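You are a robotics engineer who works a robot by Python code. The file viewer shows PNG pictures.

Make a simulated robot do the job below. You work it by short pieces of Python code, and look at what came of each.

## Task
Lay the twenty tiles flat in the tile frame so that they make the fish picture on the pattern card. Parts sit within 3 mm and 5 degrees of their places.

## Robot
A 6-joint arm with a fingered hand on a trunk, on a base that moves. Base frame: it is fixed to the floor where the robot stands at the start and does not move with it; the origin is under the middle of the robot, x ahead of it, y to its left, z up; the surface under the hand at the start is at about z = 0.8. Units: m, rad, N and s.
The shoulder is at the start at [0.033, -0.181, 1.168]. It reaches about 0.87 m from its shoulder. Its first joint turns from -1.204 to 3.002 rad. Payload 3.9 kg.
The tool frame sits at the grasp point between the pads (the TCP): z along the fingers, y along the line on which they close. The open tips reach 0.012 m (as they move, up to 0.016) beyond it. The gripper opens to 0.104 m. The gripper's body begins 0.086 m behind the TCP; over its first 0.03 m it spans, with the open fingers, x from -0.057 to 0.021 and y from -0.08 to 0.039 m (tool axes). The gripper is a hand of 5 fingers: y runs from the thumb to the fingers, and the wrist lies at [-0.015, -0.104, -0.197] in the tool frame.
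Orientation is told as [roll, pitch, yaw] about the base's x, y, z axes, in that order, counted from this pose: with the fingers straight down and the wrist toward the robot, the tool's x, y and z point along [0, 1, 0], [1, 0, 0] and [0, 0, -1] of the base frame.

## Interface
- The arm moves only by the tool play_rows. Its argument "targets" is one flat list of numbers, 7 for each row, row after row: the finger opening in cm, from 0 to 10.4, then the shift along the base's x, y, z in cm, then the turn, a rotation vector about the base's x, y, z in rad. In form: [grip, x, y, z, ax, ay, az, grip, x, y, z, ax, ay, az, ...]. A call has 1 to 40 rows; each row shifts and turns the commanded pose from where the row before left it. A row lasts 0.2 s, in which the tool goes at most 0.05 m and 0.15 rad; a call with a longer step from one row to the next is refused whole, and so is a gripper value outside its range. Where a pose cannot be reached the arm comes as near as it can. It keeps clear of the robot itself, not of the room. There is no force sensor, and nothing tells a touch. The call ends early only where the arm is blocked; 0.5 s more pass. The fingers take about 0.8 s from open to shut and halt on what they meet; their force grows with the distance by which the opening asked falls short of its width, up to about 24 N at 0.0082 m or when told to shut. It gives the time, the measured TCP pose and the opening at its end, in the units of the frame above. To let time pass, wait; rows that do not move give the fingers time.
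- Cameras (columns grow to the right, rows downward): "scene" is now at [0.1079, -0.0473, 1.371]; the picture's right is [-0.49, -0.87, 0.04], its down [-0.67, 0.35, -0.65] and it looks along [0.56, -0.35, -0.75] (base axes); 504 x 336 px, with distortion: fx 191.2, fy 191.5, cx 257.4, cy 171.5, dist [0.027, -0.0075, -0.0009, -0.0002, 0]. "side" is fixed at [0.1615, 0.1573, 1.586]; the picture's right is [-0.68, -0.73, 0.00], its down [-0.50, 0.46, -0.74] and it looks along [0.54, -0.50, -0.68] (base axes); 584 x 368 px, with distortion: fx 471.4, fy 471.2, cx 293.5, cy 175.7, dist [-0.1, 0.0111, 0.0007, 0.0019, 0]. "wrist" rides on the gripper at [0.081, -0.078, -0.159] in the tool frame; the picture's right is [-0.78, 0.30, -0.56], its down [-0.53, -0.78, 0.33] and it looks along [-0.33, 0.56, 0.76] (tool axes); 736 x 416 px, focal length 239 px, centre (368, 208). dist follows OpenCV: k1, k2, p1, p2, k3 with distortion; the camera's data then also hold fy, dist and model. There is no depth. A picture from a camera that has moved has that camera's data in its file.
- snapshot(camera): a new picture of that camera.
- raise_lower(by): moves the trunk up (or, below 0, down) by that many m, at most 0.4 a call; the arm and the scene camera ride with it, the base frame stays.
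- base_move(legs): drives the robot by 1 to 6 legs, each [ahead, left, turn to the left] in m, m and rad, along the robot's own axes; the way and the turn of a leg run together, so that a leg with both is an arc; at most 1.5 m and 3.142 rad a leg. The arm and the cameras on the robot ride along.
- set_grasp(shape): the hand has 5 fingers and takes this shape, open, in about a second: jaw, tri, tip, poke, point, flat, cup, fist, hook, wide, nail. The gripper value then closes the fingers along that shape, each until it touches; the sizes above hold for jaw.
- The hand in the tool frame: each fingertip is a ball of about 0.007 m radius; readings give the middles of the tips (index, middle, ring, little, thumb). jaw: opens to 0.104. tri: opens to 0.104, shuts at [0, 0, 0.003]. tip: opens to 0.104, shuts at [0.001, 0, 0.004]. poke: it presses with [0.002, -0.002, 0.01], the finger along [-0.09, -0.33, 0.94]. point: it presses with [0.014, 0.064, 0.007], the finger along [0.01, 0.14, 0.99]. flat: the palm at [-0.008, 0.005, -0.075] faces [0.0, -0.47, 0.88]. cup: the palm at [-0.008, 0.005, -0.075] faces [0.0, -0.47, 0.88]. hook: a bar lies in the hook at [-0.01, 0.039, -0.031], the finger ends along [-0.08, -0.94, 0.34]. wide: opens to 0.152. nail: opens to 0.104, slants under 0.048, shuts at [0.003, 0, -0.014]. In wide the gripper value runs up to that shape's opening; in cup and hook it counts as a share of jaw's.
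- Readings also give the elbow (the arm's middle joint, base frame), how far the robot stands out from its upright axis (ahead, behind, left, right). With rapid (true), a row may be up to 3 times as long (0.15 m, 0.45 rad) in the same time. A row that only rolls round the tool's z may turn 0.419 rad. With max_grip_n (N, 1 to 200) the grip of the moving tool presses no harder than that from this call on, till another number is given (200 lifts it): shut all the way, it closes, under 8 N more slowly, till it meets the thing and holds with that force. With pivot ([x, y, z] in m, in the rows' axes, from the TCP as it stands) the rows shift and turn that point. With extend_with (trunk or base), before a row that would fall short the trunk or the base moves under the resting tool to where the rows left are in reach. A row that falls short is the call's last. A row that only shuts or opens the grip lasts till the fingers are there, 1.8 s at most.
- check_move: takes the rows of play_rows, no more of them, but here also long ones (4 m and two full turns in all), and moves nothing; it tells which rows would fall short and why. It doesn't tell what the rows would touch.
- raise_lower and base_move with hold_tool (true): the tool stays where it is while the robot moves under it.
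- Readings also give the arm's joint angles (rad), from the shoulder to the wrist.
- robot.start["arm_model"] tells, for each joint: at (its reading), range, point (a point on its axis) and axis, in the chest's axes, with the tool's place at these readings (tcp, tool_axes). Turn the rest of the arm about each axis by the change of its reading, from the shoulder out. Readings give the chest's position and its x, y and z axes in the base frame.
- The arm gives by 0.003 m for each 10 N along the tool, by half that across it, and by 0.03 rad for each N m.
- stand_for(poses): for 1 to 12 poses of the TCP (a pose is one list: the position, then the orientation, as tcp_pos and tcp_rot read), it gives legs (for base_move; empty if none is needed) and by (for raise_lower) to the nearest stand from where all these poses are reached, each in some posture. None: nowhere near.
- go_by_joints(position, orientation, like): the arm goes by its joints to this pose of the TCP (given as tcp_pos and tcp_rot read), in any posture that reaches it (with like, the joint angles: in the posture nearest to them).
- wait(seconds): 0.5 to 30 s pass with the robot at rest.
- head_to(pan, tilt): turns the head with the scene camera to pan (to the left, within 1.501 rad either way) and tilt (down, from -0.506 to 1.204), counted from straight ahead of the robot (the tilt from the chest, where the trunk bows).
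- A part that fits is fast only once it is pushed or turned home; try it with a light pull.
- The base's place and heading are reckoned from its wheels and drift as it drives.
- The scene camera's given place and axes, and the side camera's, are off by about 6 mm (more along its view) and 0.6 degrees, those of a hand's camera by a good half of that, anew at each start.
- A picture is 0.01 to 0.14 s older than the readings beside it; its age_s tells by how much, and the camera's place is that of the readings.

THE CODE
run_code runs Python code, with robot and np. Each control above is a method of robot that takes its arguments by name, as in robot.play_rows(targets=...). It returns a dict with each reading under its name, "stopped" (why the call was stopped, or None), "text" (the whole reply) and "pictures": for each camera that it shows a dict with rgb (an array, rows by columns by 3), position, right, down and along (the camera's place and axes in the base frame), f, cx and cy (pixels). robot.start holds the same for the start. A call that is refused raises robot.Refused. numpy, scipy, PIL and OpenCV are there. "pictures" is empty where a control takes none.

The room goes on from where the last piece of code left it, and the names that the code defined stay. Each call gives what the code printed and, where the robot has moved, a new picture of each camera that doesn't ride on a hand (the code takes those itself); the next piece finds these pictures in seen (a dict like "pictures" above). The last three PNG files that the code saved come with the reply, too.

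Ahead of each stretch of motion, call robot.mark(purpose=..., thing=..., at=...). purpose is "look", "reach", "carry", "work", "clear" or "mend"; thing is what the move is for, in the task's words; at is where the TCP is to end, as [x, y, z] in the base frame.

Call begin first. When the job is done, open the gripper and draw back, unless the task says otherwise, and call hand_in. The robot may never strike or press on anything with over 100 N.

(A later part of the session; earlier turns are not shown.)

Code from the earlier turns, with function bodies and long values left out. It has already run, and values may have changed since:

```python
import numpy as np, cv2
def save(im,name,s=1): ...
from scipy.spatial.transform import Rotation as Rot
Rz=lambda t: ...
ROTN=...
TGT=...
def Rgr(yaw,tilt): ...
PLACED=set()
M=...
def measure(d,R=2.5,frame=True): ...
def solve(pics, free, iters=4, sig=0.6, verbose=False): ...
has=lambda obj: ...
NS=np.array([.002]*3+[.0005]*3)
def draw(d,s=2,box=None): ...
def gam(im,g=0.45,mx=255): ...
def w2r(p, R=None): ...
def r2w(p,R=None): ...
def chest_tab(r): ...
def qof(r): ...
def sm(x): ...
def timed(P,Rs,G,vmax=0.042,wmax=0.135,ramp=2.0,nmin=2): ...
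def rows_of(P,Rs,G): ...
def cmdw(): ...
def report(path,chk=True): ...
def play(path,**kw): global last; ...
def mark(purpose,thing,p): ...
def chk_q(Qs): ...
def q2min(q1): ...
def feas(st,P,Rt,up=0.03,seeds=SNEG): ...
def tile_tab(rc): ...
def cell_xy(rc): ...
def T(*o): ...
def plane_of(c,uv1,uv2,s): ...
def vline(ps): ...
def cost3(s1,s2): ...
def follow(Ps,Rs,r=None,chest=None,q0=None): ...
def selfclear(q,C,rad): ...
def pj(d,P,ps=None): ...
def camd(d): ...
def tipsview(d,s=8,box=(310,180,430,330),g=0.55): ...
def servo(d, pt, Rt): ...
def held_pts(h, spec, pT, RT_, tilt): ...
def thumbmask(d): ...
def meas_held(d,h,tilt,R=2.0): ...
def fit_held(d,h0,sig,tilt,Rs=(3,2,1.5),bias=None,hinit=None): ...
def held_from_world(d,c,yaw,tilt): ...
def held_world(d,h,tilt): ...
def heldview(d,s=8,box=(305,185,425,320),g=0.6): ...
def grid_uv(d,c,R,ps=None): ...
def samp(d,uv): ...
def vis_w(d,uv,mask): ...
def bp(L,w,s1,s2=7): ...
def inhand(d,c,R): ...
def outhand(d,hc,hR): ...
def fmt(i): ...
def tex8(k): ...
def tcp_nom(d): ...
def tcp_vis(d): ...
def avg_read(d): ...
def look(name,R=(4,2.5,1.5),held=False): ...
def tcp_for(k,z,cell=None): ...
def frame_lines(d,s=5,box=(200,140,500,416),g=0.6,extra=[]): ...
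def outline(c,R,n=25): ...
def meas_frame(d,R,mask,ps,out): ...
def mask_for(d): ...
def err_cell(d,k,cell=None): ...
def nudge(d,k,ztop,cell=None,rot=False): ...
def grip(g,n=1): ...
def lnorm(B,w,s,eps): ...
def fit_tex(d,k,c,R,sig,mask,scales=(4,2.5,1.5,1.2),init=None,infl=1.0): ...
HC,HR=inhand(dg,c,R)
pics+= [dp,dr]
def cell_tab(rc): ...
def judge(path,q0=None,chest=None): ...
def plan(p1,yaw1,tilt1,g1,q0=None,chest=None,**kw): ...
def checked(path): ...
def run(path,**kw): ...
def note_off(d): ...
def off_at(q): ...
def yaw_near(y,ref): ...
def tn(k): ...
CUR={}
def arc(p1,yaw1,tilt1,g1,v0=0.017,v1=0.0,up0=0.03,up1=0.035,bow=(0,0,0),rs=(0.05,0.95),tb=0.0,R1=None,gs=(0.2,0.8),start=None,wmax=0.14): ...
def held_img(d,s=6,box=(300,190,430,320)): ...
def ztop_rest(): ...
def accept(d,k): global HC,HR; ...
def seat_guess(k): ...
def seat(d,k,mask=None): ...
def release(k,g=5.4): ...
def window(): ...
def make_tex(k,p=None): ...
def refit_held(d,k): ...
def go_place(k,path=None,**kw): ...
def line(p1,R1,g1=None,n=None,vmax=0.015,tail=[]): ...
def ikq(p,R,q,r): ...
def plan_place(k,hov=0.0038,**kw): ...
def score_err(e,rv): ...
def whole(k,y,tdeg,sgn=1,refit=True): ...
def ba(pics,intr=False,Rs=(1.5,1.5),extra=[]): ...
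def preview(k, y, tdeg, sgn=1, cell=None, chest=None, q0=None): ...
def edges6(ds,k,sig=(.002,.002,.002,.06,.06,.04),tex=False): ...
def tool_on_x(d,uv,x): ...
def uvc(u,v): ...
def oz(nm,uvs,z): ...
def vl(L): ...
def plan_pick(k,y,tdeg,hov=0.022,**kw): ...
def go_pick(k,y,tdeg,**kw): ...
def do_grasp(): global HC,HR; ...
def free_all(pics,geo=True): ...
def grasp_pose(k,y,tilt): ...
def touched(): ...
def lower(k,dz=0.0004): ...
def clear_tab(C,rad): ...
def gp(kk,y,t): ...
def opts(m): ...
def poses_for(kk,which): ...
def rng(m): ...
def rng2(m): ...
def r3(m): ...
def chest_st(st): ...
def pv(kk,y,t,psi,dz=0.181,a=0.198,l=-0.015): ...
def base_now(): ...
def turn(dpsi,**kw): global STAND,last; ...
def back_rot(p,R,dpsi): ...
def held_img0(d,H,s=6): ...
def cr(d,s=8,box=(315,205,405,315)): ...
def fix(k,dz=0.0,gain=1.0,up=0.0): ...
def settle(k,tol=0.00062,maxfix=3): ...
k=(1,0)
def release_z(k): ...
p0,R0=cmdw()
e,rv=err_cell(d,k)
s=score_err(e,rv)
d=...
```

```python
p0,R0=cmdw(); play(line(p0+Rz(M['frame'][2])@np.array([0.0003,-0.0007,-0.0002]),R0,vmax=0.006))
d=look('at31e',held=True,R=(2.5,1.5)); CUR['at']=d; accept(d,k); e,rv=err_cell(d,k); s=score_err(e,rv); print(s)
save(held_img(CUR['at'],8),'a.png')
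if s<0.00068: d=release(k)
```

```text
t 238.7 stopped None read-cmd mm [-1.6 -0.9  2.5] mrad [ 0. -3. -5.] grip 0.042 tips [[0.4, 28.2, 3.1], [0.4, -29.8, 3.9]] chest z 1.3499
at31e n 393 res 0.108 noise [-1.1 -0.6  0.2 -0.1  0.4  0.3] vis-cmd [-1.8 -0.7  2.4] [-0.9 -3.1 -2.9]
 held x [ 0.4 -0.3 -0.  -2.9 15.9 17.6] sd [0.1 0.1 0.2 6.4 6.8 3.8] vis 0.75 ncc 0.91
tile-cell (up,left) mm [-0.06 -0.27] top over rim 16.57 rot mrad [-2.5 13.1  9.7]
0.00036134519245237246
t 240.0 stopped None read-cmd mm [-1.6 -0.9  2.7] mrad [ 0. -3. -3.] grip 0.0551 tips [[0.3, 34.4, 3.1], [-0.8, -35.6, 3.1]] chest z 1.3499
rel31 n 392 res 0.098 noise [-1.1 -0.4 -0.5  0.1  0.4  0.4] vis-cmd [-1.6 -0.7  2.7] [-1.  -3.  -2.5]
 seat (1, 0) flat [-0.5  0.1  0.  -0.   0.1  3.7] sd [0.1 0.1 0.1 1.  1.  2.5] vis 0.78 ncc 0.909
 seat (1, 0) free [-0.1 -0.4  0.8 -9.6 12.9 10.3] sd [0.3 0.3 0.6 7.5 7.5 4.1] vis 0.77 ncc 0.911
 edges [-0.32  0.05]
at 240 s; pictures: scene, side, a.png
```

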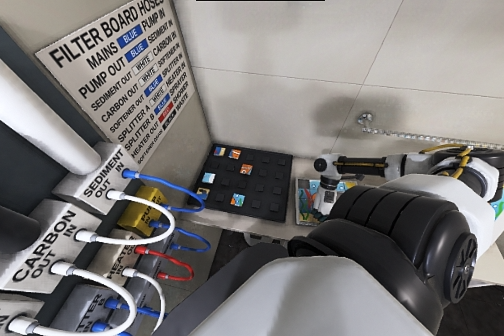

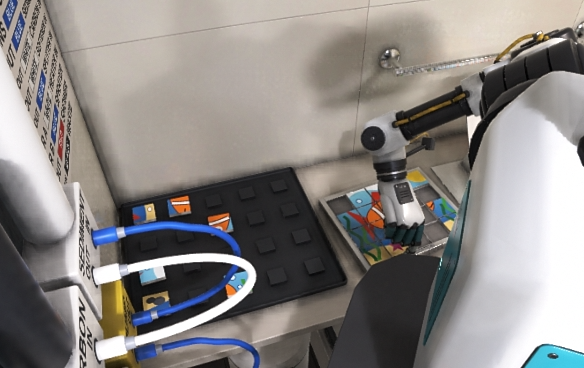

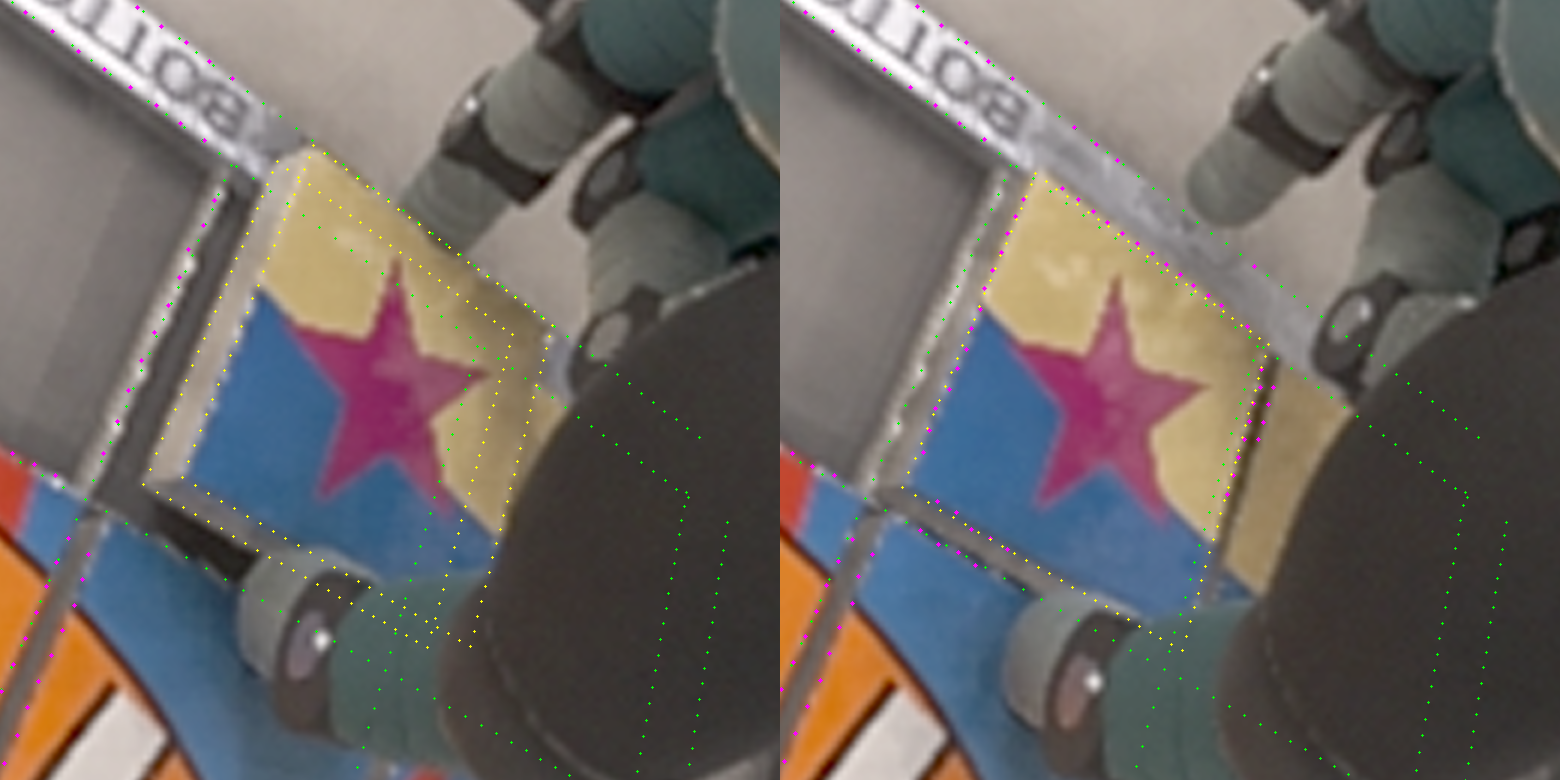

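```python
CUR.update(wall=0,sgn=1); k=(1,2)
for t in (12,14,16): preview(k,1,t)
d=go_pick(k,1,14); save(draw(d,2),'b.png'); sd=ba(window(),Rs=(1.5,))
dg=do_grasp(); path=plan_place(k); Q,E,cl=follow(path['P'],path['R']); print({a:(v*1e3).round(0)[-10:] for a,v in cl.items() if a in ('card','rail','back')})
```

```text
(1, 2) 1 12 q[ 0.46  0.45  1.    1.06 -1.25 -0.94] env back 45 q2 0.62 cam 17 | q[-0.22  0.95  1.29  1.19 -1.85 -2.54] env rail 26 q2 0.91 cam 84
(1, 2) 1 14 q[ 0.5   0.45  0.94  1.08 -1.27 -0.96] env back 38 q2 0.63 cam 17 | q[-0.2   0.93  1.29  1.15 -1.88 -2.53] env rail 34 q2 0.88 cam 83
(1, 2) 1 16 q[ 0.54  0.45  0.86  1.09 -1.29 -0.99] env back 30 q2 0.65 cam 17 | q[-0.18  0.91  1.28  1.1  -1.9  -2.51] env rail 36 q2 0.86 cam 83
plan {'bow': (0, 0, 0), 'rs': (0.03, 0.97), 'tb': 0} bad 0 rows 17 {'back': 37, 'left': 160, 'hose': 203, 'rail': 97, 'card': 87, 'table': 181, 'q2': 641, 'cam': 7} qend [ 0.46  0.47  1.05  1.08 -1.31 -0.88]
t 244.5 stopped None read-cmd mm [-2.4 -1.   2.2] mrad [-2. -2.  1.] grip 0.0575 tips [[0.1, 35.7, 3.9], [-1.2, -37.5, 2.6]] chest z 1.351
hov12 n 232 res 0.047 noise [-1.1  1.  -0.  -0.1  0.5  0. ] vis-cmd [-2.6 -0.3  1.6] [-3.  -0.8  1.2]
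to grasp mm [  0.8  -0.3 -20.8]
geo [ 47.61 824.64   8.25   0.39] ext [ 3.4 -0.9  0.5 -0.   0.4  4.8] frame [ 687.11 -228.76  105.55   51.08   -0.65   11.41  817.94  816.14] zp [0.821] stand [ 0.2 -0.1  3.4]
t 246.9 stopped None read-cmd mm [-0.6 -1.4  3.2] mrad [-5. -3.  2.] grip 0.0432 tips [[0.0, 27.9, 4.3], [-0.1, -30.8, 2.3]] chest z 1.351
grip12 n 231 res 0.054 noise [-1.3  1.3  0.6 -0.9  0.4  0.2] vis-cmd [-2.2 -0.7  3. ] [-6.5 -0.6  3.2]
grip fit x [-0.1 -0.3  0.1  0.6 -2.4  3.5] sd [0.  0.1 0.2 3.3 3.3 1.5] vis 0.75 ncc 0.977 HC [ 1.  -1.   1.5] sep 58.7 tips under top [2.5 1.6]
plan {'bow': (-0.03, 0, 0), 'rs': (0.03, 0.97), 'tb': 0} bad 0 rows 17 {'back': 21, 'left': 159, 'hose': 194, 'rail': 20, 'card': 69, 'table': 163, 'q2': 642, 'cam': 2} qend [-0.22  0.96  1.31  1.19 -1.89 -2.51]
{'back': array([24., 27., 32., 38., 42., 44., 44., 44., 44., 44.]), 'rail': array([72., 52., 34., 23., 22., 25., 31., 33., 34., 34.]), 'card': array([156., 132., 111.,  91.,  78.,  72.,  71.,  72.,  72.,  72.])}
at 247 s; pictures: scene, side, b.png
```

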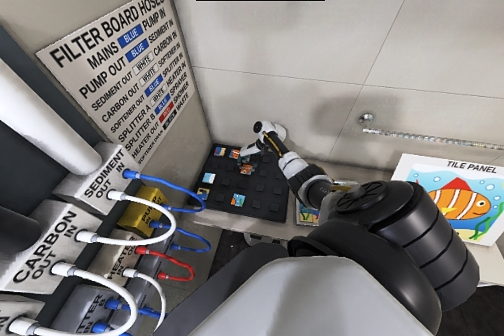

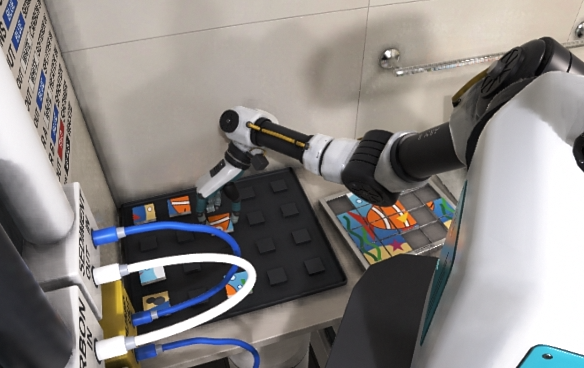

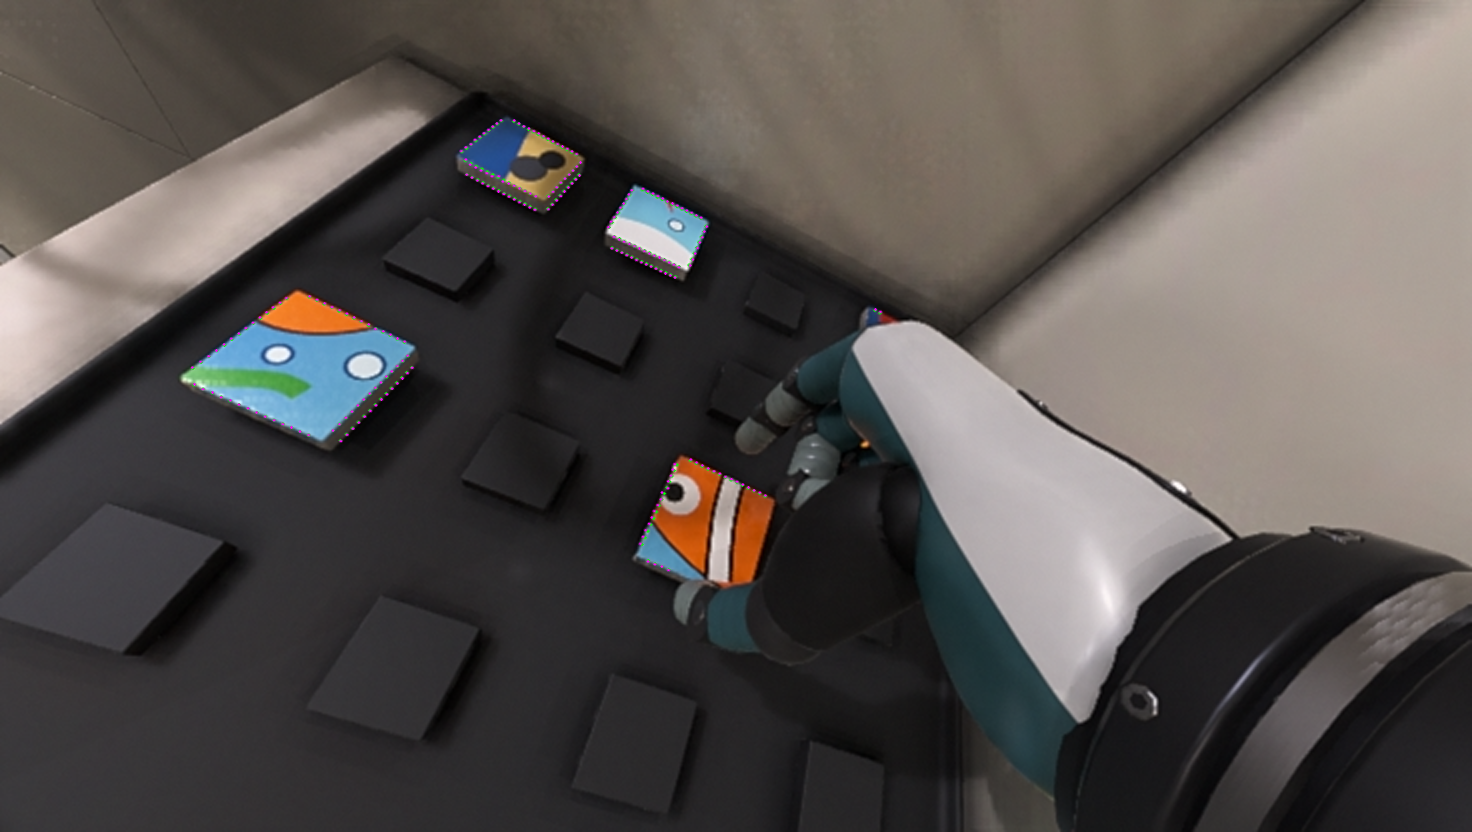

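```python
d=go_place(k,path); print('big',CUR['big'],release_z(k)); save(held_img(d),'a.png')
assert not CUR['big']
s=settle(k); print('score',s); save(held_img(CUR['at'],8),'a.png')
if s<0.00065: d=release(k)
```

```text
t 251.7 stopped None read-cmd mm [-1.4 -1.5  4. ] mrad [ 3.  2. -3.] grip 0.043 tips [[0.0, 27.9, 4.3], [-0.1, -30.8, 2.3]] chest z 1.3503
over13 n 377 res 0.124 noise [ 1.1 -2.  -0.4 -0.8 -0.7  0.2] vis-cmd [-1.6 -2.6  3.3] [ 3.3  0.4 -2.4]
 held x [ 0.1 -0.1 -0.  13.7 -6.5 -1.2] sd [0.1 0.  0.2 5.8 5.5 2.1] vis 0.75 ncc 0.978
tile-cell (up,left) mm [-0.69 -2.66] top over rim 18.9 rot mrad [16.3 -7.8 -3.6]
big False (np.float64(0.8331881305259934), array([0.81563768, 0.82097587]))
t 252.8 stopped None read-cmd mm [-0.1 -2.1  3.3] mrad [ 3.  2. -3.] grip 0.043 tips [[0.0, 27.9, 4.3], [-0.1, -30.8, 2.3]] chest z 1.3503
at13 n 394 res 0.112 noise [ 1.  -1.6 -0.7 -0.7  0.4 -0.1] vis-cmd [-1.1 -1.6  2.9] [ 2.8  0.6 -3.2]
 held x [ 0.1 -0.1 -0.  16.  -7.  -1.7] sd [0.1 0.  0.2 5.8 5.5 2.1] vis 0.75 ncc 0.978
tile-cell (up,left) mm [0.62 0.97] top over rim 15.23 rot mrad [18.  -8.3 -4.9]
shift [-0.38 -0.78  0.3 ]
t 253.5 stopped None read-cmd mm [-1.6 -1.2  2.1] mrad [ 4.  2. -3.] grip 0.043 tips [[0.0, 27.9, 4.3], [-0.1, -30.8, 2.3]] chest z 1.3503
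at13+ n 384 res 0.128 noise [ 0.1 -1.1 -0.6 -0.1 -0.6  1.1] vis-cmd [-1.7 -2.   3.5] [ 3.8  0.3 -2.7]
 held x [ 0.1 -0.1 -0.  19.9 -9.1 -2.9] sd [0.1 0.  0.2 5.7 5.2 2. ] vis 0.75 ncc 0.978
tile-cell (up,left) mm [-0.49 -0.15] top over rim 16.07 rot mrad [ 22.7 -11.3  -5.6]
score 0.0004863107903066457
t 254.8 stopped None read-cmd mm [-1.6 -1.2  2.3] mrad [ 4.  2. -3.] grip 0.0544 tips [[-0.2, 33.2, 4.1], [-0.3, -35.6, 2.8]] chest z 1.3503
rel13 n 381 res 0.114 noise [-0.2 -1.  -0.4 -0.2 -0.6  1. ] vis-cmd [-1.7 -1.9  3.5] [ 3.4  0.4 -2.5]
 seat (1, 2) flat [-0.8  0.1  0.1  0.2  0.2 -0. ] sd [0.1 0.  0.1 1.  1.  1.5] vis 0.71 ncc 0.964
 seat (1, 2) free [-0.4 -0.2  1.4 10.8 -1.5 -1.8] sd [0.2 0.1 0.4 8.1 8.7 2.8] vis 0.71 ncc 0.968
 edges [-0.7  -0.07]
at 255 s; pictures: scene, side, a.png
```

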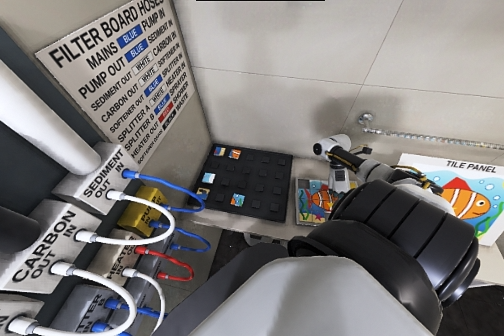

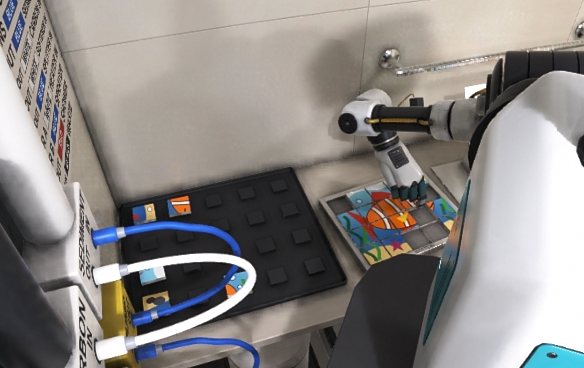

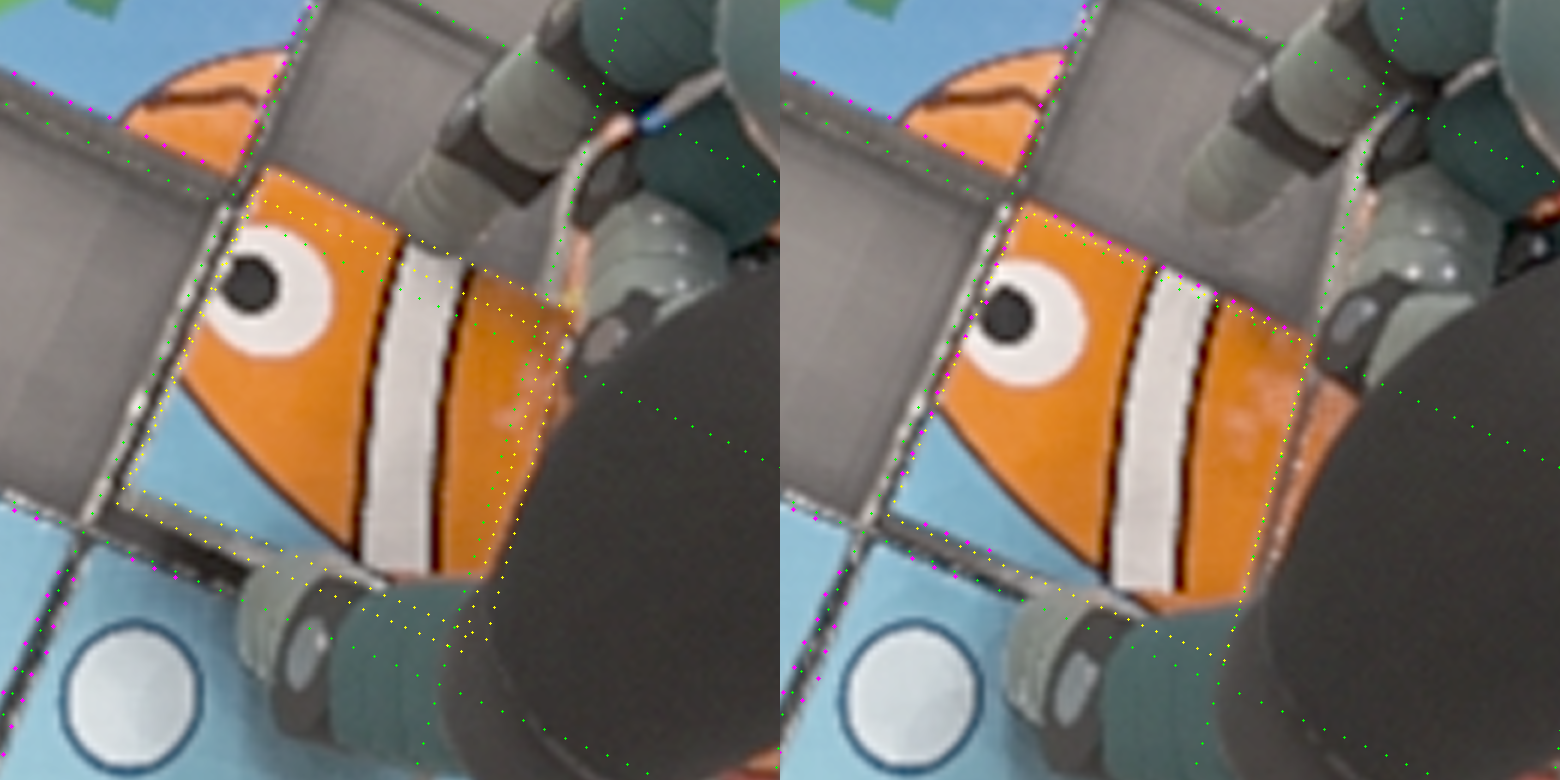

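```python
CUR.update(wall=0,sgn=-1); k=(3,0)
for t in (-26,-28,-30,-32): 
    preview(k,2,t)
    # posture a little above the set-down
    p=np.r_[cell_xy(TGT[k]),0.833]; R=Rgr(M['frame'][2],np.radians(t)); q0=np.array([-1.05,0.64,1.94,-0.5,-1.13,1.42])
    Q,E,cl=follow(np.array([p+[0,0,h] for h in (0,0.01,0.02,0.03,0.04)]),np.array([R]*5),q0=q0); print('   ',Q[:,0].round(2),E.round(4),(cl['cam']*1e3).round(0))
```

```text
(3, 0) 2 -26 q[ 0.61  0.04  0.89  0.81 -1.66 -2.41] env left 23 q2 0.26 cam 82 | q[-1.13  0.74  1.95 -0.47 -1.09  1.57] env card 77 q2 0.69 cam 62
    [-1.13 -1.13 -1.13 -1.13 -1.13] [0.0008 0.029  0.071  0.1818 0.1885] [62. 64. 66. 73. 74.]
(3, 0) 2 -28 q[ 0.59  0.05  0.92  0.84 -1.65 -2.43] env left 25 q2 0.27 cam 82 | q[-1.1   0.7   1.95 -0.47 -1.12  1.5 ] env card 79 q2 0.65 cam 60
    [-1.1  -1.13 -1.13 -1.13 -1.13] [0.     0.0053 0.035  0.086  0.1752] [61. 62. 63. 66. 72.]
(3, 0) 2 -30 q[ 0.57  0.06  0.95  0.87 -1.64 -2.45] env left 27 q2 0.27 cam 82 | q[-1.07  0.67  1.95 -0.49 -1.15  1.44] env card 81 q2 0.62 cam 59
    [-1.07 -1.11 -1.13 -1.13 -1.13] [0.     0.     0.0088 0.0403 0.1165] [59. 60. 61. 63. 68.]
(3, 0) 2 -32 q[ 0.55  0.07  0.97  0.9  -1.62 -2.47] env left 30 q2 0.27 cam 83 | q[-1.03  0.64  1.94 -0.5  -1.18  1.39] env card 83 q2 0.59 cam 57
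    [-1.04 -1.07 -1.11 -1.13 -1.13] [0.     0.     0.     0.0113 0.0447] [57. 58. 59. 60. 62.]
at 255 s; pictures: none, as the robot has not moved
```

```python
print([ (j['range']) for j in robot.start['arm_model']['joints']] if 'joints' in robot.start['arm_model'] else robot.start['arm_model'])
tilt=np.radians(-31); pg,Rg=grasp_pose(k,2,tilt); qg=np.array([0.56,0.065,0.96,0.88,-1.63,-2.46])
pp=np.r_[cell_xy(TGT[k]),0.8325+0.0038+0.005]; Rp=Rgr(M['frame'][2],tilt)
for up1 in (0.035,0.02,0.01):
    pth=plan(pp,M['frame'][2],tilt,0,q0=qg,start=(pg,Rg,np.pi+M['tile'][k][2],tilt,0),v1=0.002,up1=up1); print(pth['P'][-10:].round(3),pth['Q'][-10:,0].round(2))
```

```text
{'at': [0.58573, 1.14965, 0.0, 2.21744, 1.14057, -1.69803, 0.58399], 'range': [[-1.15192, 2.96706], [-0.40143, 2.56563], [0.0, 0.0], [0.03491, 2.51327], [-2.86234, 2.86234], [-2.00713, 2.00713], [-3.00197, 3.00197]], 'point': [[0.0387, -0.1072, 0.0014], [0.0387, -0.1769, 0.0017], [0.0611, -0.2677, -0.0318], [0.1384, -0.4793, -0.0934], [0.21, -0.4476, -0.0289], [0.3442, -0.3851, 0.1273], [0.3811, -0.3854, 0.0865]], 'axis': [[-0.0003, -1.0, 0.0037], [-0.8328, -0.0018, -0.5536], [0.0, 0.0, 0.0], [-0.5054, -0.4059, 0.7615], [0.5284, 0.5521, 0.645], [0.4092, -0.8312, 0.3763], [0.6708, -0.0054, -0.7416]], 'slides': [False, False, False, False, False, False, False], 'tcp': [0.4658, -0.3715, -0.06], 'tool_axes': [[-0.0004, 1.0, -0.0077], [0.996, 0.001, 0.0894], [0.0894, -0.0076, -0.996]]}
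plan {'bow': (0, 0, 0), 'rs': (0.03, 0.97), 'tb': 0} bad 0 rows 26 {'back': 141, 'left': 28, 'hose': 58, 'rail': 216, 'card': 84, 'table': 113, 'q2': 243, 'cam': 3} qend [-1.08  0.69  1.98 -0.47 -1.19  1.44]
[[ 0.615 -0.088  0.866]
 [ 0.615 -0.114  0.866]
 [ 0.615 -0.14   0.865]
 [ 0.616 -0.166  0.864]
 [ 0.616 -0.192  0.862]
 [ 0.616 -0.219  0.86 ]
 [ 0.616 -0.247  0.857]
 [ 0.616 -0.27   0.853]
 [ 0.616 -0.283  0.848]
 [ 0.616 -0.288  0.841]] [-0.9  -0.93 -0.96 -0.99 -1.01 -1.04 -1.06 -1.08 -1.09 -1.08]
plan {'bow': (0, 0, 0), 'rs': (0.03, 0.97), 'tb': 0} bad 0 rows 26 {'back': 141, 'left': 28, 'hose': 58, 'rail': 218, 'card': 84, 'table': 113, 'q2': 240, 'cam': 2} qend [-1.08  0.69  1.98 -0.47 -1.19  1.44]
[[ 0.615 -0.087  0.86 ]
 [ 0.615 -0.112  0.859]
 [ 0.615 -0.138  0.858]
 [ 0.615 -0.164  0.857]
 [ 0.616 -0.191  0.856]
 [ 0.616 -0.218  0.854]
 [ 0.616 -0.246  0.852]
 [ 0.616 -0.268  0.849]
 [ 0.616 -0.282  0.847]
 [ 0.616 -0.288  0.841]] [-0.88 -0.92 -0.95 -0.97 -1.   -1.02 -1.04 -1.07 -1.08 -1.08]
plan {'bow': (0, 0, 0), 'rs': (0.03, 0.97), 'tb': 0} bad 0 rows 26 {'back': 141, 'left': 28, 'hose': 58, 'rail': 219, 'card': 84, 'table': 113, 'q2': 239, 'cam': 2} qend [-1.08  0.69  1.98 -0.47 -1.19  1.44]
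[[ 0.615 -0.086  0.855]
 [ 0.615 -0.112  0.855]
 [ 0.615 -0.138  0.854]
 [ 0.615 -0.164  0.853]
 [ 0.616 -0.19   0.852]
 [ 0.616 -0.217  0.85 ]
 [ 0.616 -0.245  0.849]
 [ 0.616 -0.268  0.847]
 [ 0.616 -0.281  0.845]
 [ 0.616 -0.288  0.841]] [-0.88 -0.91 -0.94 -0.96 -0.99 -1.01 -1.03 -1.06 -1.08 -1.08]
at 255 s; pictures: none, as the robot has not moved
```

```python
d=go_pick(k,2,-31); save(draw(d,2),'b.png'); sd=ba(window(),Rs=(1.5,))
pg,Rg=grasp_pose(k,2,CUR['tilt']); print('to grasp',((pg-tcp_vis(d)[0])*1e3).round(1),(Rot.from_matrix(Rg@tcp_vis(d)[1].T).as_rotvec()*1e3).round(1))
```

```text
plan {'bow': (-0.03, 0, 0), 'rs': (0.03, 0.97), 'tb': 0} bad 0 rows 19 {'back': 44, 'left': 28, 'hose': 58, 'rail': 20, 'card': 71, 'table': 162, 'q2': 267, 'cam': 65} qend [ 0.53  0.07  1.08  0.89 -1.69 -2.39]
t 259.1 stopped None read-cmd mm [-1.6 -1.4  4. ] mrad [-4.  2. -3.] grip 0.0575 tips [[0.1, 36.1, 3.7], [-0.3, -37.0, 2.8]] chest z 1.3501
hov30 n 179 res 0.1 noise [-0.5 -1.   2.1  0.   0.6  0.1] vis-cmd [-1.1 -0.6  3.1] [-5.  -0.2 -0.7]
to grasp mm [ -0.8   0.2 -22.4]
geo [ 47.57 824.73   8.33   0.36] ext [ 3.4 -1.2  0.1 -0.1  0.4  4.8] frame [ 687.21 -228.75  105.9    51.08   -0.63   11.43  817.76  816.  ] zp [0.8209] stand [ 0.1 -0.1  3. ]
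to grasp [ -0.7  -0.1 -22.4] [ 4.6 -0.3  1.4]
at 259 s; pictures: scene, side, b.png
```

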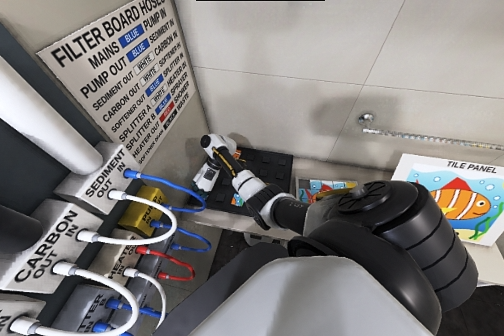

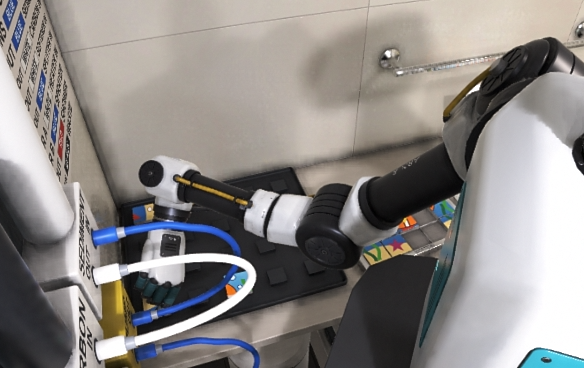

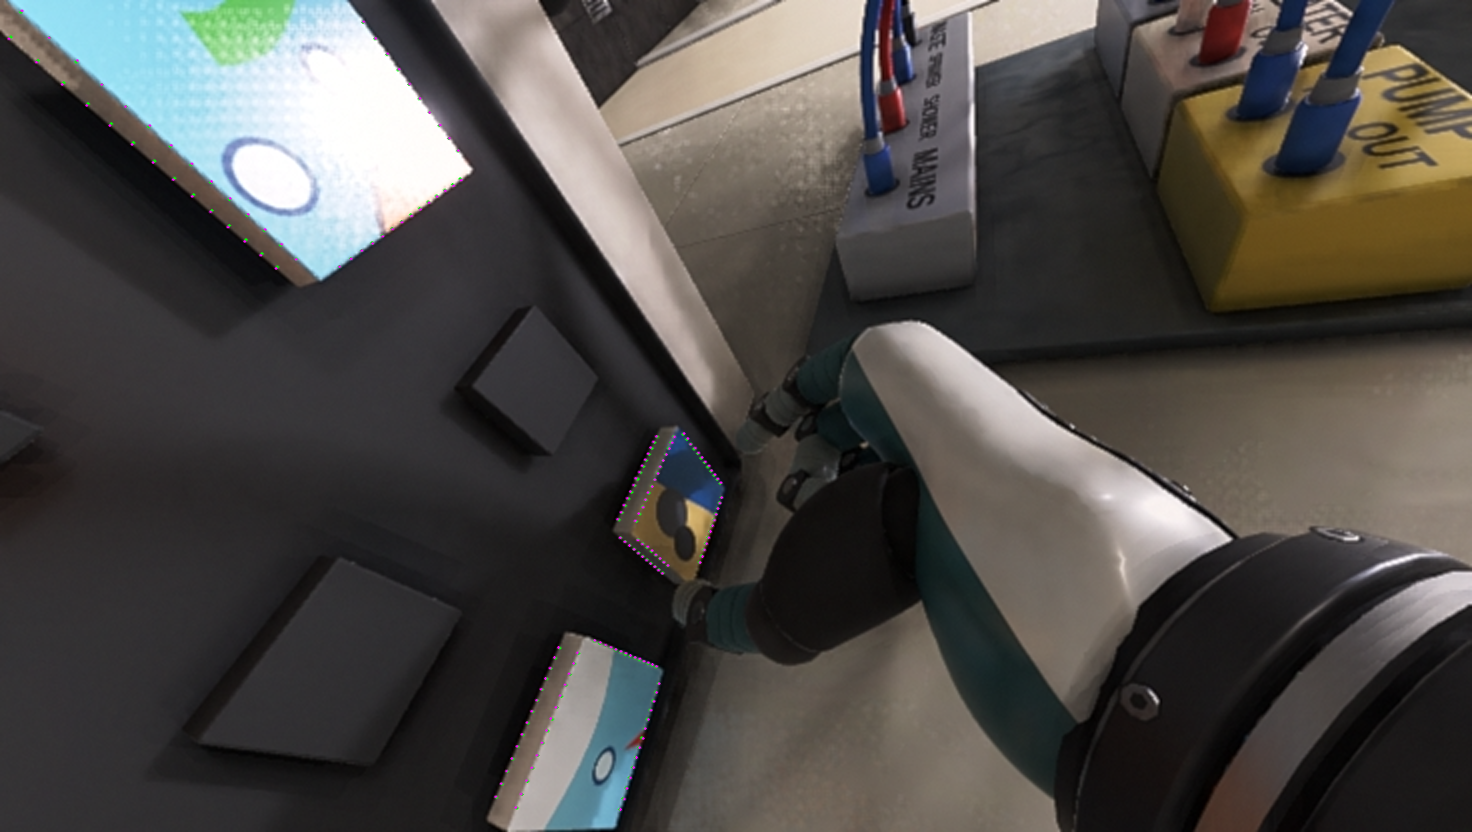

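```python
dg=do_grasp(); d=go_place(k,up1=0.028); print('big',CUR['big'],release_z(k)); save(held_img(d),'a.png'); save(draw(d,2),'b.png')
for kk in [(1,2),(1,0),(1,1),(3,3),(0,3)]: edges6(window(),kk)
```

```text
t 262.3 stopped None read-cmd mm [-0.5 -1.   2.5] mrad [ 2.  3. -4.] grip 0.0426 tips [[-0.3, 28.7, 4.7], [-0.7, -30.4, 3.7]] chest z 1.3501
grip30 n 94 res 0.089 noise [-1.2 -1.  -0.  -0.7 -0.3  0.6] vis-cmd [-1.  -1.5  3.2] [-0.7  2.  -3.9]
grip fit x [ 0.6 -0.5  0.1 -5.2  2.2 11.2] sd [0.1 0.3 0.2 2.3 3.1 3.1] vis 0.77 ncc 0.907 HC [-2.2 -1.2  0.5] sep 59.1 tips under top [3.9 4.1]
plan {'bow': (0, 0, 0), 'rs': (0.03, 0.97), 'tb': 0} bad 0 rows 26 {'back': 140, 'left': 27, 'hose': 58, 'rail': 218, 'card': 86, 'table': 108, 'q2': 250, 'cam': 3} qend [-1.05  0.66  1.96 -0.5  -1.2   1.43]
t 269.0 stopped None read-cmd mm [-1.6 -0.8  3.2] mrad [-2. -2. -6.] grip 0.0422 tips [[-0.3, 28.7, 4.7], [-0.7, -30.4, 3.7]] chest z 1.3517
over33 n 607 res 0.104 noise [-1.4 -0.2 -1.4 -0.3  0.6  0.1] vis-cmd [-1.9 -0.4  3.4] [-2.5 -2.1 -7.3]
 held x [-1.1  1.3 -0.1 21.9 10.3 -8.1] sd [0.2 0.3 0.2 3.7 6.  4. ] vis 0.76 ncc 0.88
tile-cell (up,left) mm [-1.08  0.28] top over rim 17.86 rot mrad [ 20.1   6.2 -15.5]
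big True (np.float64(0.8314577247373007), array([0.81550038, 0.81776428]))
(1, 2) (1, 3) edges6 [-0.7 -0.3 -0.1 -3.7  2.1 -3.1] sd [0.2 0.3 0.1 7.6 6.7 9.2] views 2
(1, 0) (3, 1) edges6 [ -0.5   0.    0.   -1.6 -10.1   3.3] sd [0.1 0.1 0.1 4.6 3.9 4.1] views 2
(1, 1) (2, 0) edges6 [-0.2  0.4 -0.  -5.9  2.9 -5.1] sd [ 0.1  0.1  0.2 12.1  4.7  5.7] views 4
(3, 3) (2, 1) edges6 [ 0.5 -0.2  0.   2.8  1.  -1.8] sd [0.1 0.1 0.1 3.6 3.2 3.2] views 6
(0, 3) (2, 4) edges6 [-0.4  0.2 -0.  19.8 -2.4 -2.2] sd [0.1 0.  0.1 3.  2.8 2. ] views 11
at 269 s; pictures: scene, side, a.png, b.png
```

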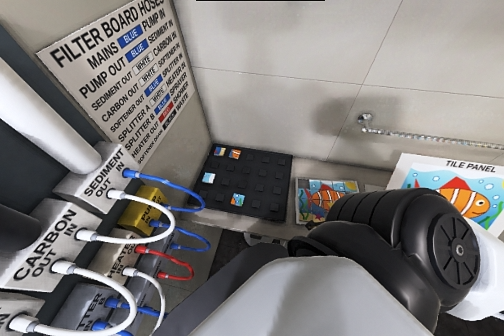

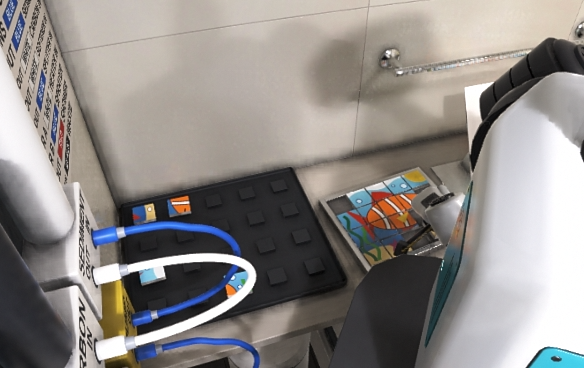

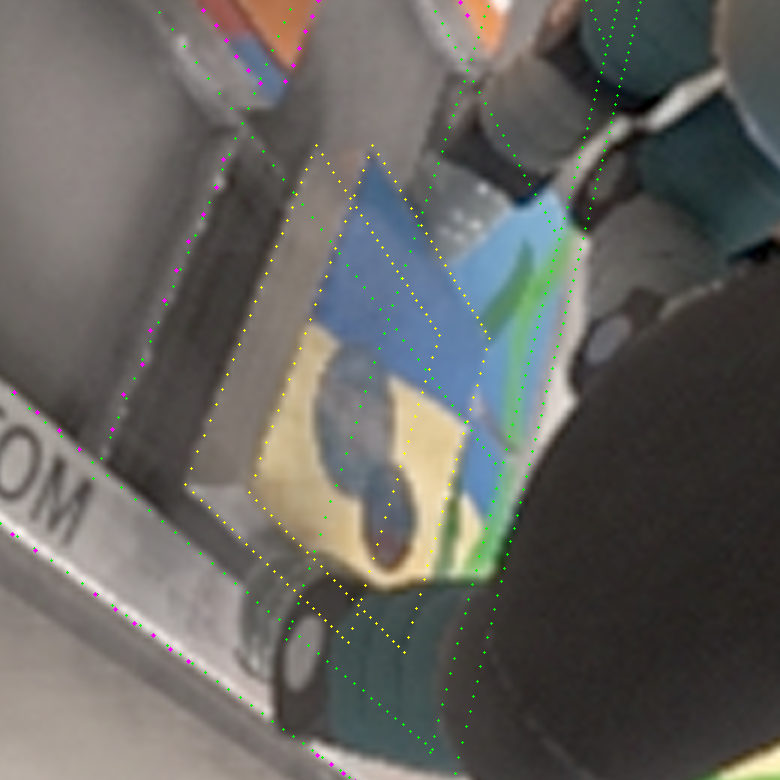

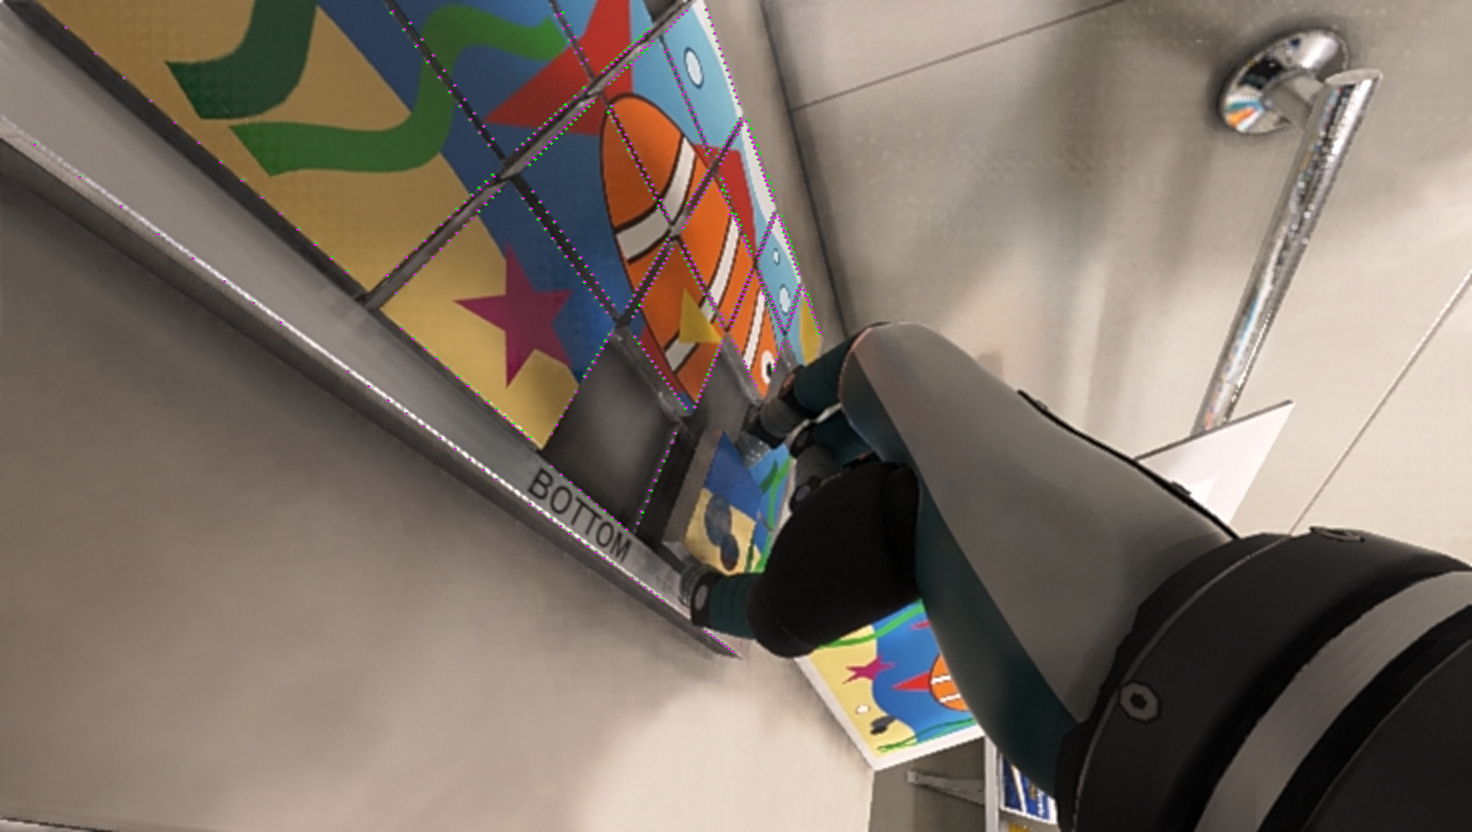

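```python
def ov(dd,H,s=9,box=(322,205,400,310)): return frame_lines(dict(dd,meas=[],raw=[]),s,box,extra=[outline(*outhand(dd,*H))])
try:
    save(np.hstack([ov(dg,CUR['H0']),ov(d,CUR['H0'])]),'a.png')
except Exception as e: print(e)
save(np.hstack([cr(dg,9,(322,205,400,310)),cr(d,9,(322,205,400,310))]),'b.png')
for dd in (dg,d):
    for sig in ([.001,.001,.0002,.02,.02,.02],[.002,.002,.002,.03,.03,.03],[.0003,.0003,.002,.03,.03,.03]):
        c,R,i=fit_tex(dd,k,*outhand(dd,*CUR['H0']),sig,thumbmask(dd),scales=(2.5,1.5,1.2)); print(dd['name'],fmt(i))
```

```text
grip30 x [ 0.  -0.1  0.1 -3.4  4.5  1.1] sd [0.1 0.3 0.2 2.7 4.8 3.2] vis 0.77 ncc 0.909
grip30 x [ 0.4 -0.8  0.5 -6.   2.6  1.6] sd [0.3 0.5 0.3 3.2 5.  3.3] vis 0.77 ncc 0.91
grip30 x [ 0.1 -0.1  0.1 -3.   6.3  0. ] sd [0.1 0.2 0.2 2.7 4.7 3.2] vis 0.77 ncc 0.909
over33 x [-1.1  1.3 -0.1 21.9 10.3 -8.1] sd [0.2 0.3 0.2 3.7 6.  4. ] vis 0.76 ncc 0.88
over33 x [-0.2 -0.2 -1.1 18.6  3.7 -9.7] sd [0.4 0.7 0.4 4.  6.2 4.1] vis 0.77 ncc 0.881
over33 x [-0.2 -0.1 -1.  19.7  3.6 -9. ] sd [0.2 0.2 0.2 3.7 5.8 4. ] vis 0.77 ncc 0.881
at 269 s; pictures: a.png, b.png
```

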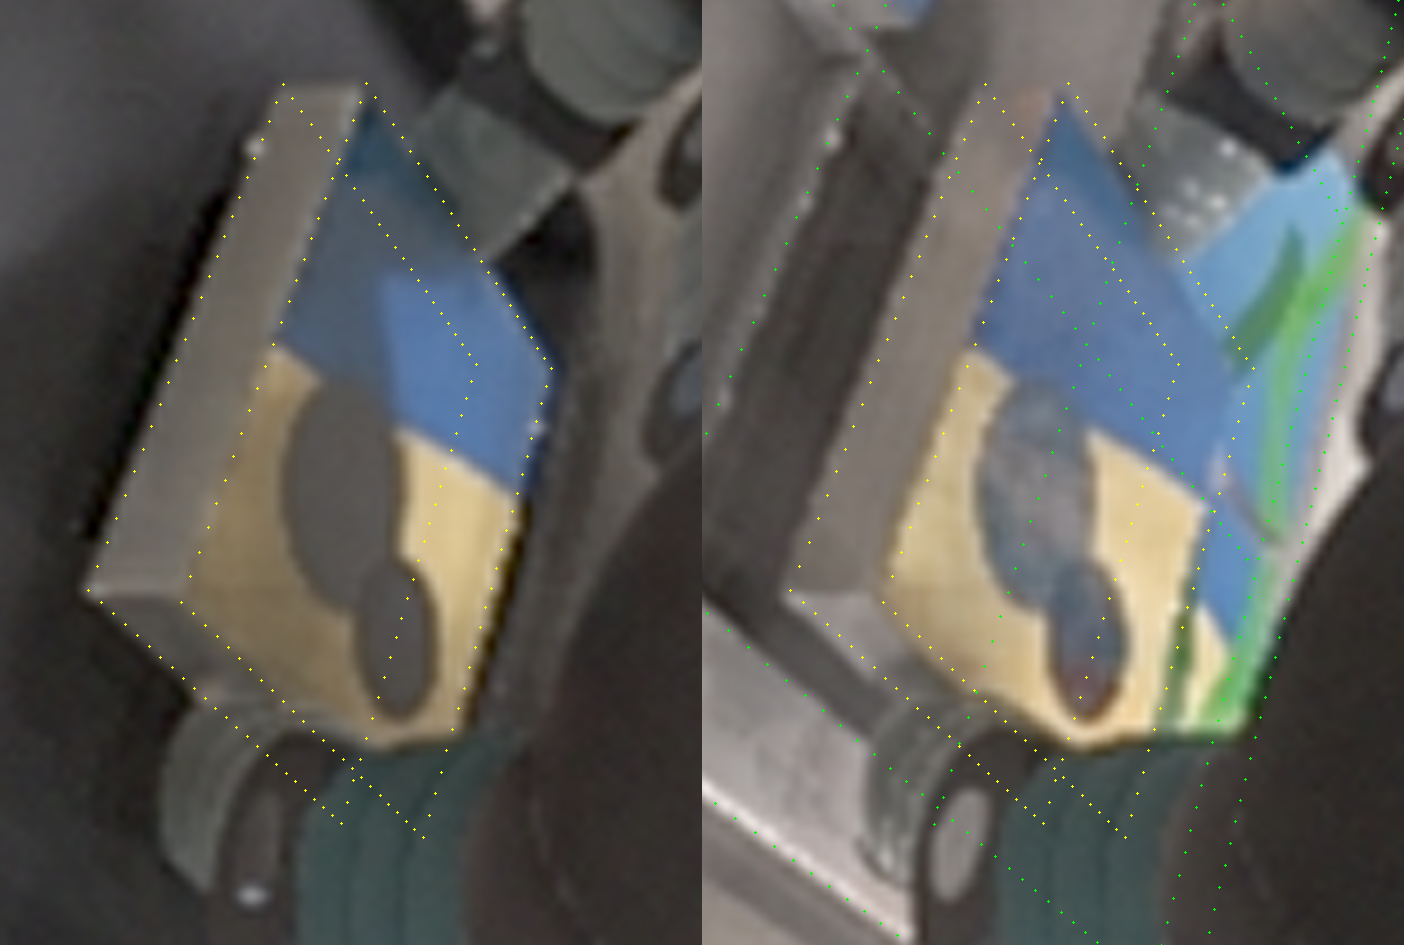

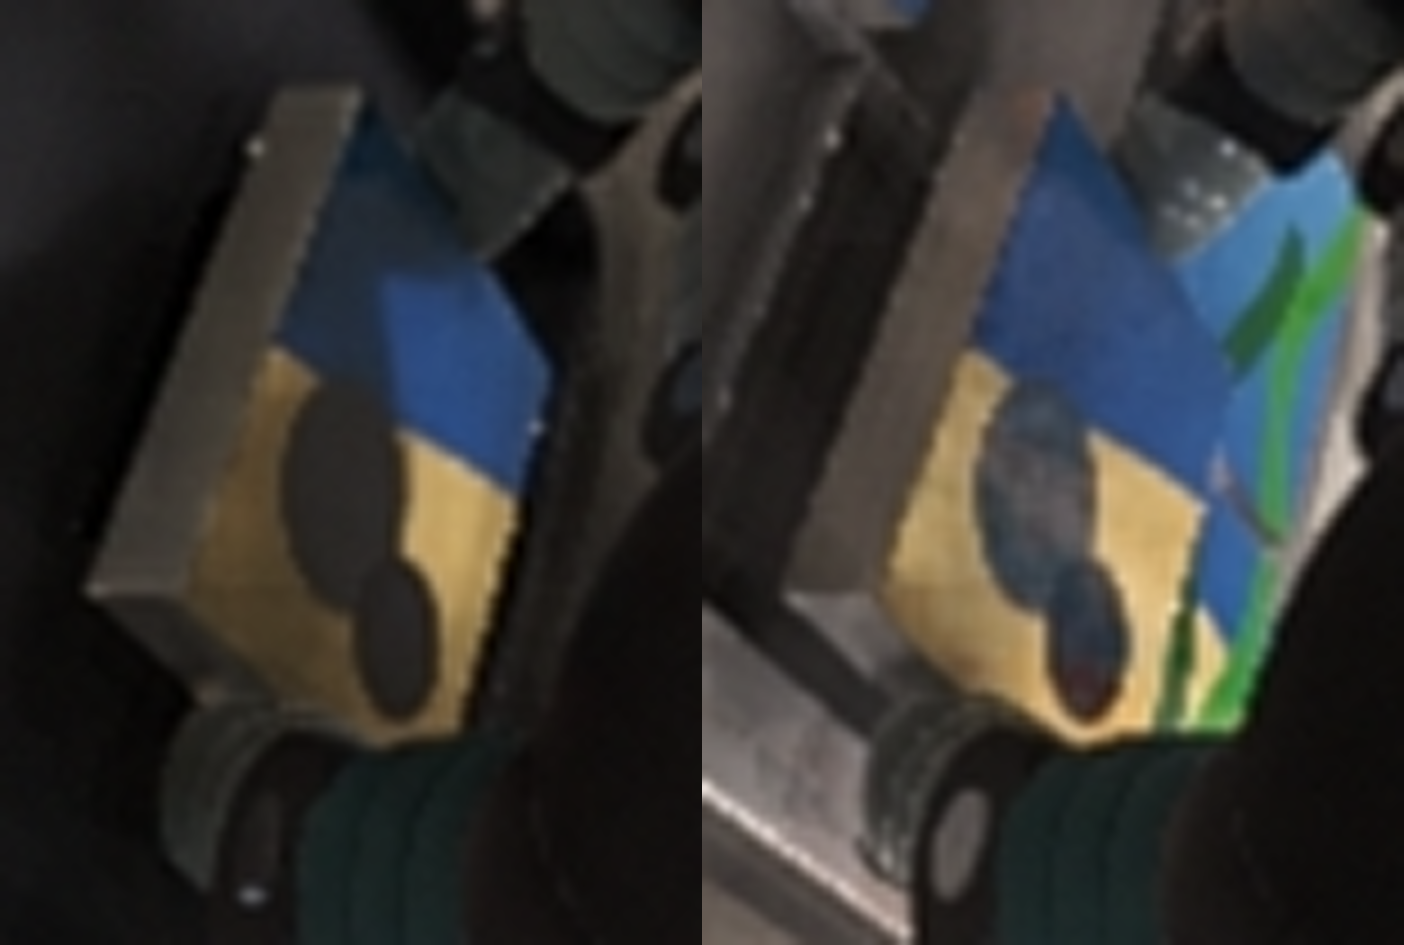

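```python
Rf=Rz(-M['frame'][2])[:2,:2]
for kk in sorted(PLACED,key=lambda a:TGT[a]): print(TGT[kk],(Rf@(M['placed'][kk][:2]-cell_xy(TGT[kk]))*1e3).round(2),round(((M['placed'][kk][2]-M['frame'][2]+np.pi/4)%(np.pi/2)-np.pi/4)*1e3,1))
sd=ba(window(),Rs=(1.5,))
def refit_held(d,k):
    c,R,i=fit_tex(d,k,*outhand(d,*CUR['H0']),CUR.get('hsig',[.001,.001,.0002,.02,.02,.02]),thumbmask(d),scales=(2.5,1.5,1.2)); print(' held',fmt(i))
    big=np.abs(i['x'][:3]).max()>0.0012 or np.abs(i['x'][3:]).max()>0.04
    return c,R,i,big
CUR['hsig']=[.0005,.0005,.0006,.02,.02,.02]; accept(d,k); err_cell(d,k); print(release_z(k))
r34=[x for x in pics if x['name']=='rel34'][0]
measure(r34,1.5); solve([r34],[(r34['noise'],np.zeros(6),NS*1.5,lambda d:True)],3); seat(r34,(3,1))
```

```text
(0, 1) [-0.19 -0.28] 0.6
(0, 2) [ 0.05 -0.28] 0.5
(0, 3) [0.41 0.11] 1.6
(0, 4) [0.45 0.26] -0.9
(1, 0) [-0.17  0.33] -0.5
(1, 1) [-0.21  0.15] -5.4
(1, 2) [ 0.33 -0.65] -4.5
(1, 3) [-0.69 -0.31] -5.5
(2, 0) [-0.29  0.48] -0.8
(2, 1) [ 0.38 -0.28] 1.3
(2, 2) [-0.17 -0.69] -3.7
(2, 4) [-0.34  0.02] 3.7
(3, 0) [ 0.7  -0.21] 11.3
(3, 1) [-0.31  0.07] 7.0
(3, 4) [-0.39  0.89] 2.3
geo [ 47.6  824.75   8.37   0.34] ext [ 3.4 -1.2  0.1 -0.1  0.4  4.7] frame [ 687.21 -228.76  105.89   51.08   -0.64   11.45  817.8   816.03] zp [0.8209] stand [0.1 0.  2.9]
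 held x [-0.4  0.1 -0.8 19.7  3.8 -9.4] sd [0.2 0.3 0.2 3.7 5.7 4.1] vis 0.77 ncc 0.881
tile-cell (up,left) mm [-0.43 -1.08] top over rim 16.99 rot mrad [ 17.8  -0.6 -16.4]
(np.float64(0.8306451944062446), array([0.81553259, 0.81780119]))
 seat (3, 1) flat [ 0.1  0.6  0.1 -0.  -0.3  7. ] sd [0.1 0.1 0.1 1.  1.  2.4] vis 0.77 ncc 0.934
 seat (3, 1) free [-0.4  1.5  0.8  2.1 -3.6 10.7] sd [0.2 0.3 0.3 3.3 3.5 3.1] vis 0.77 ncc 0.935
at 269 s; pictures: none, as the robot has not moved
```

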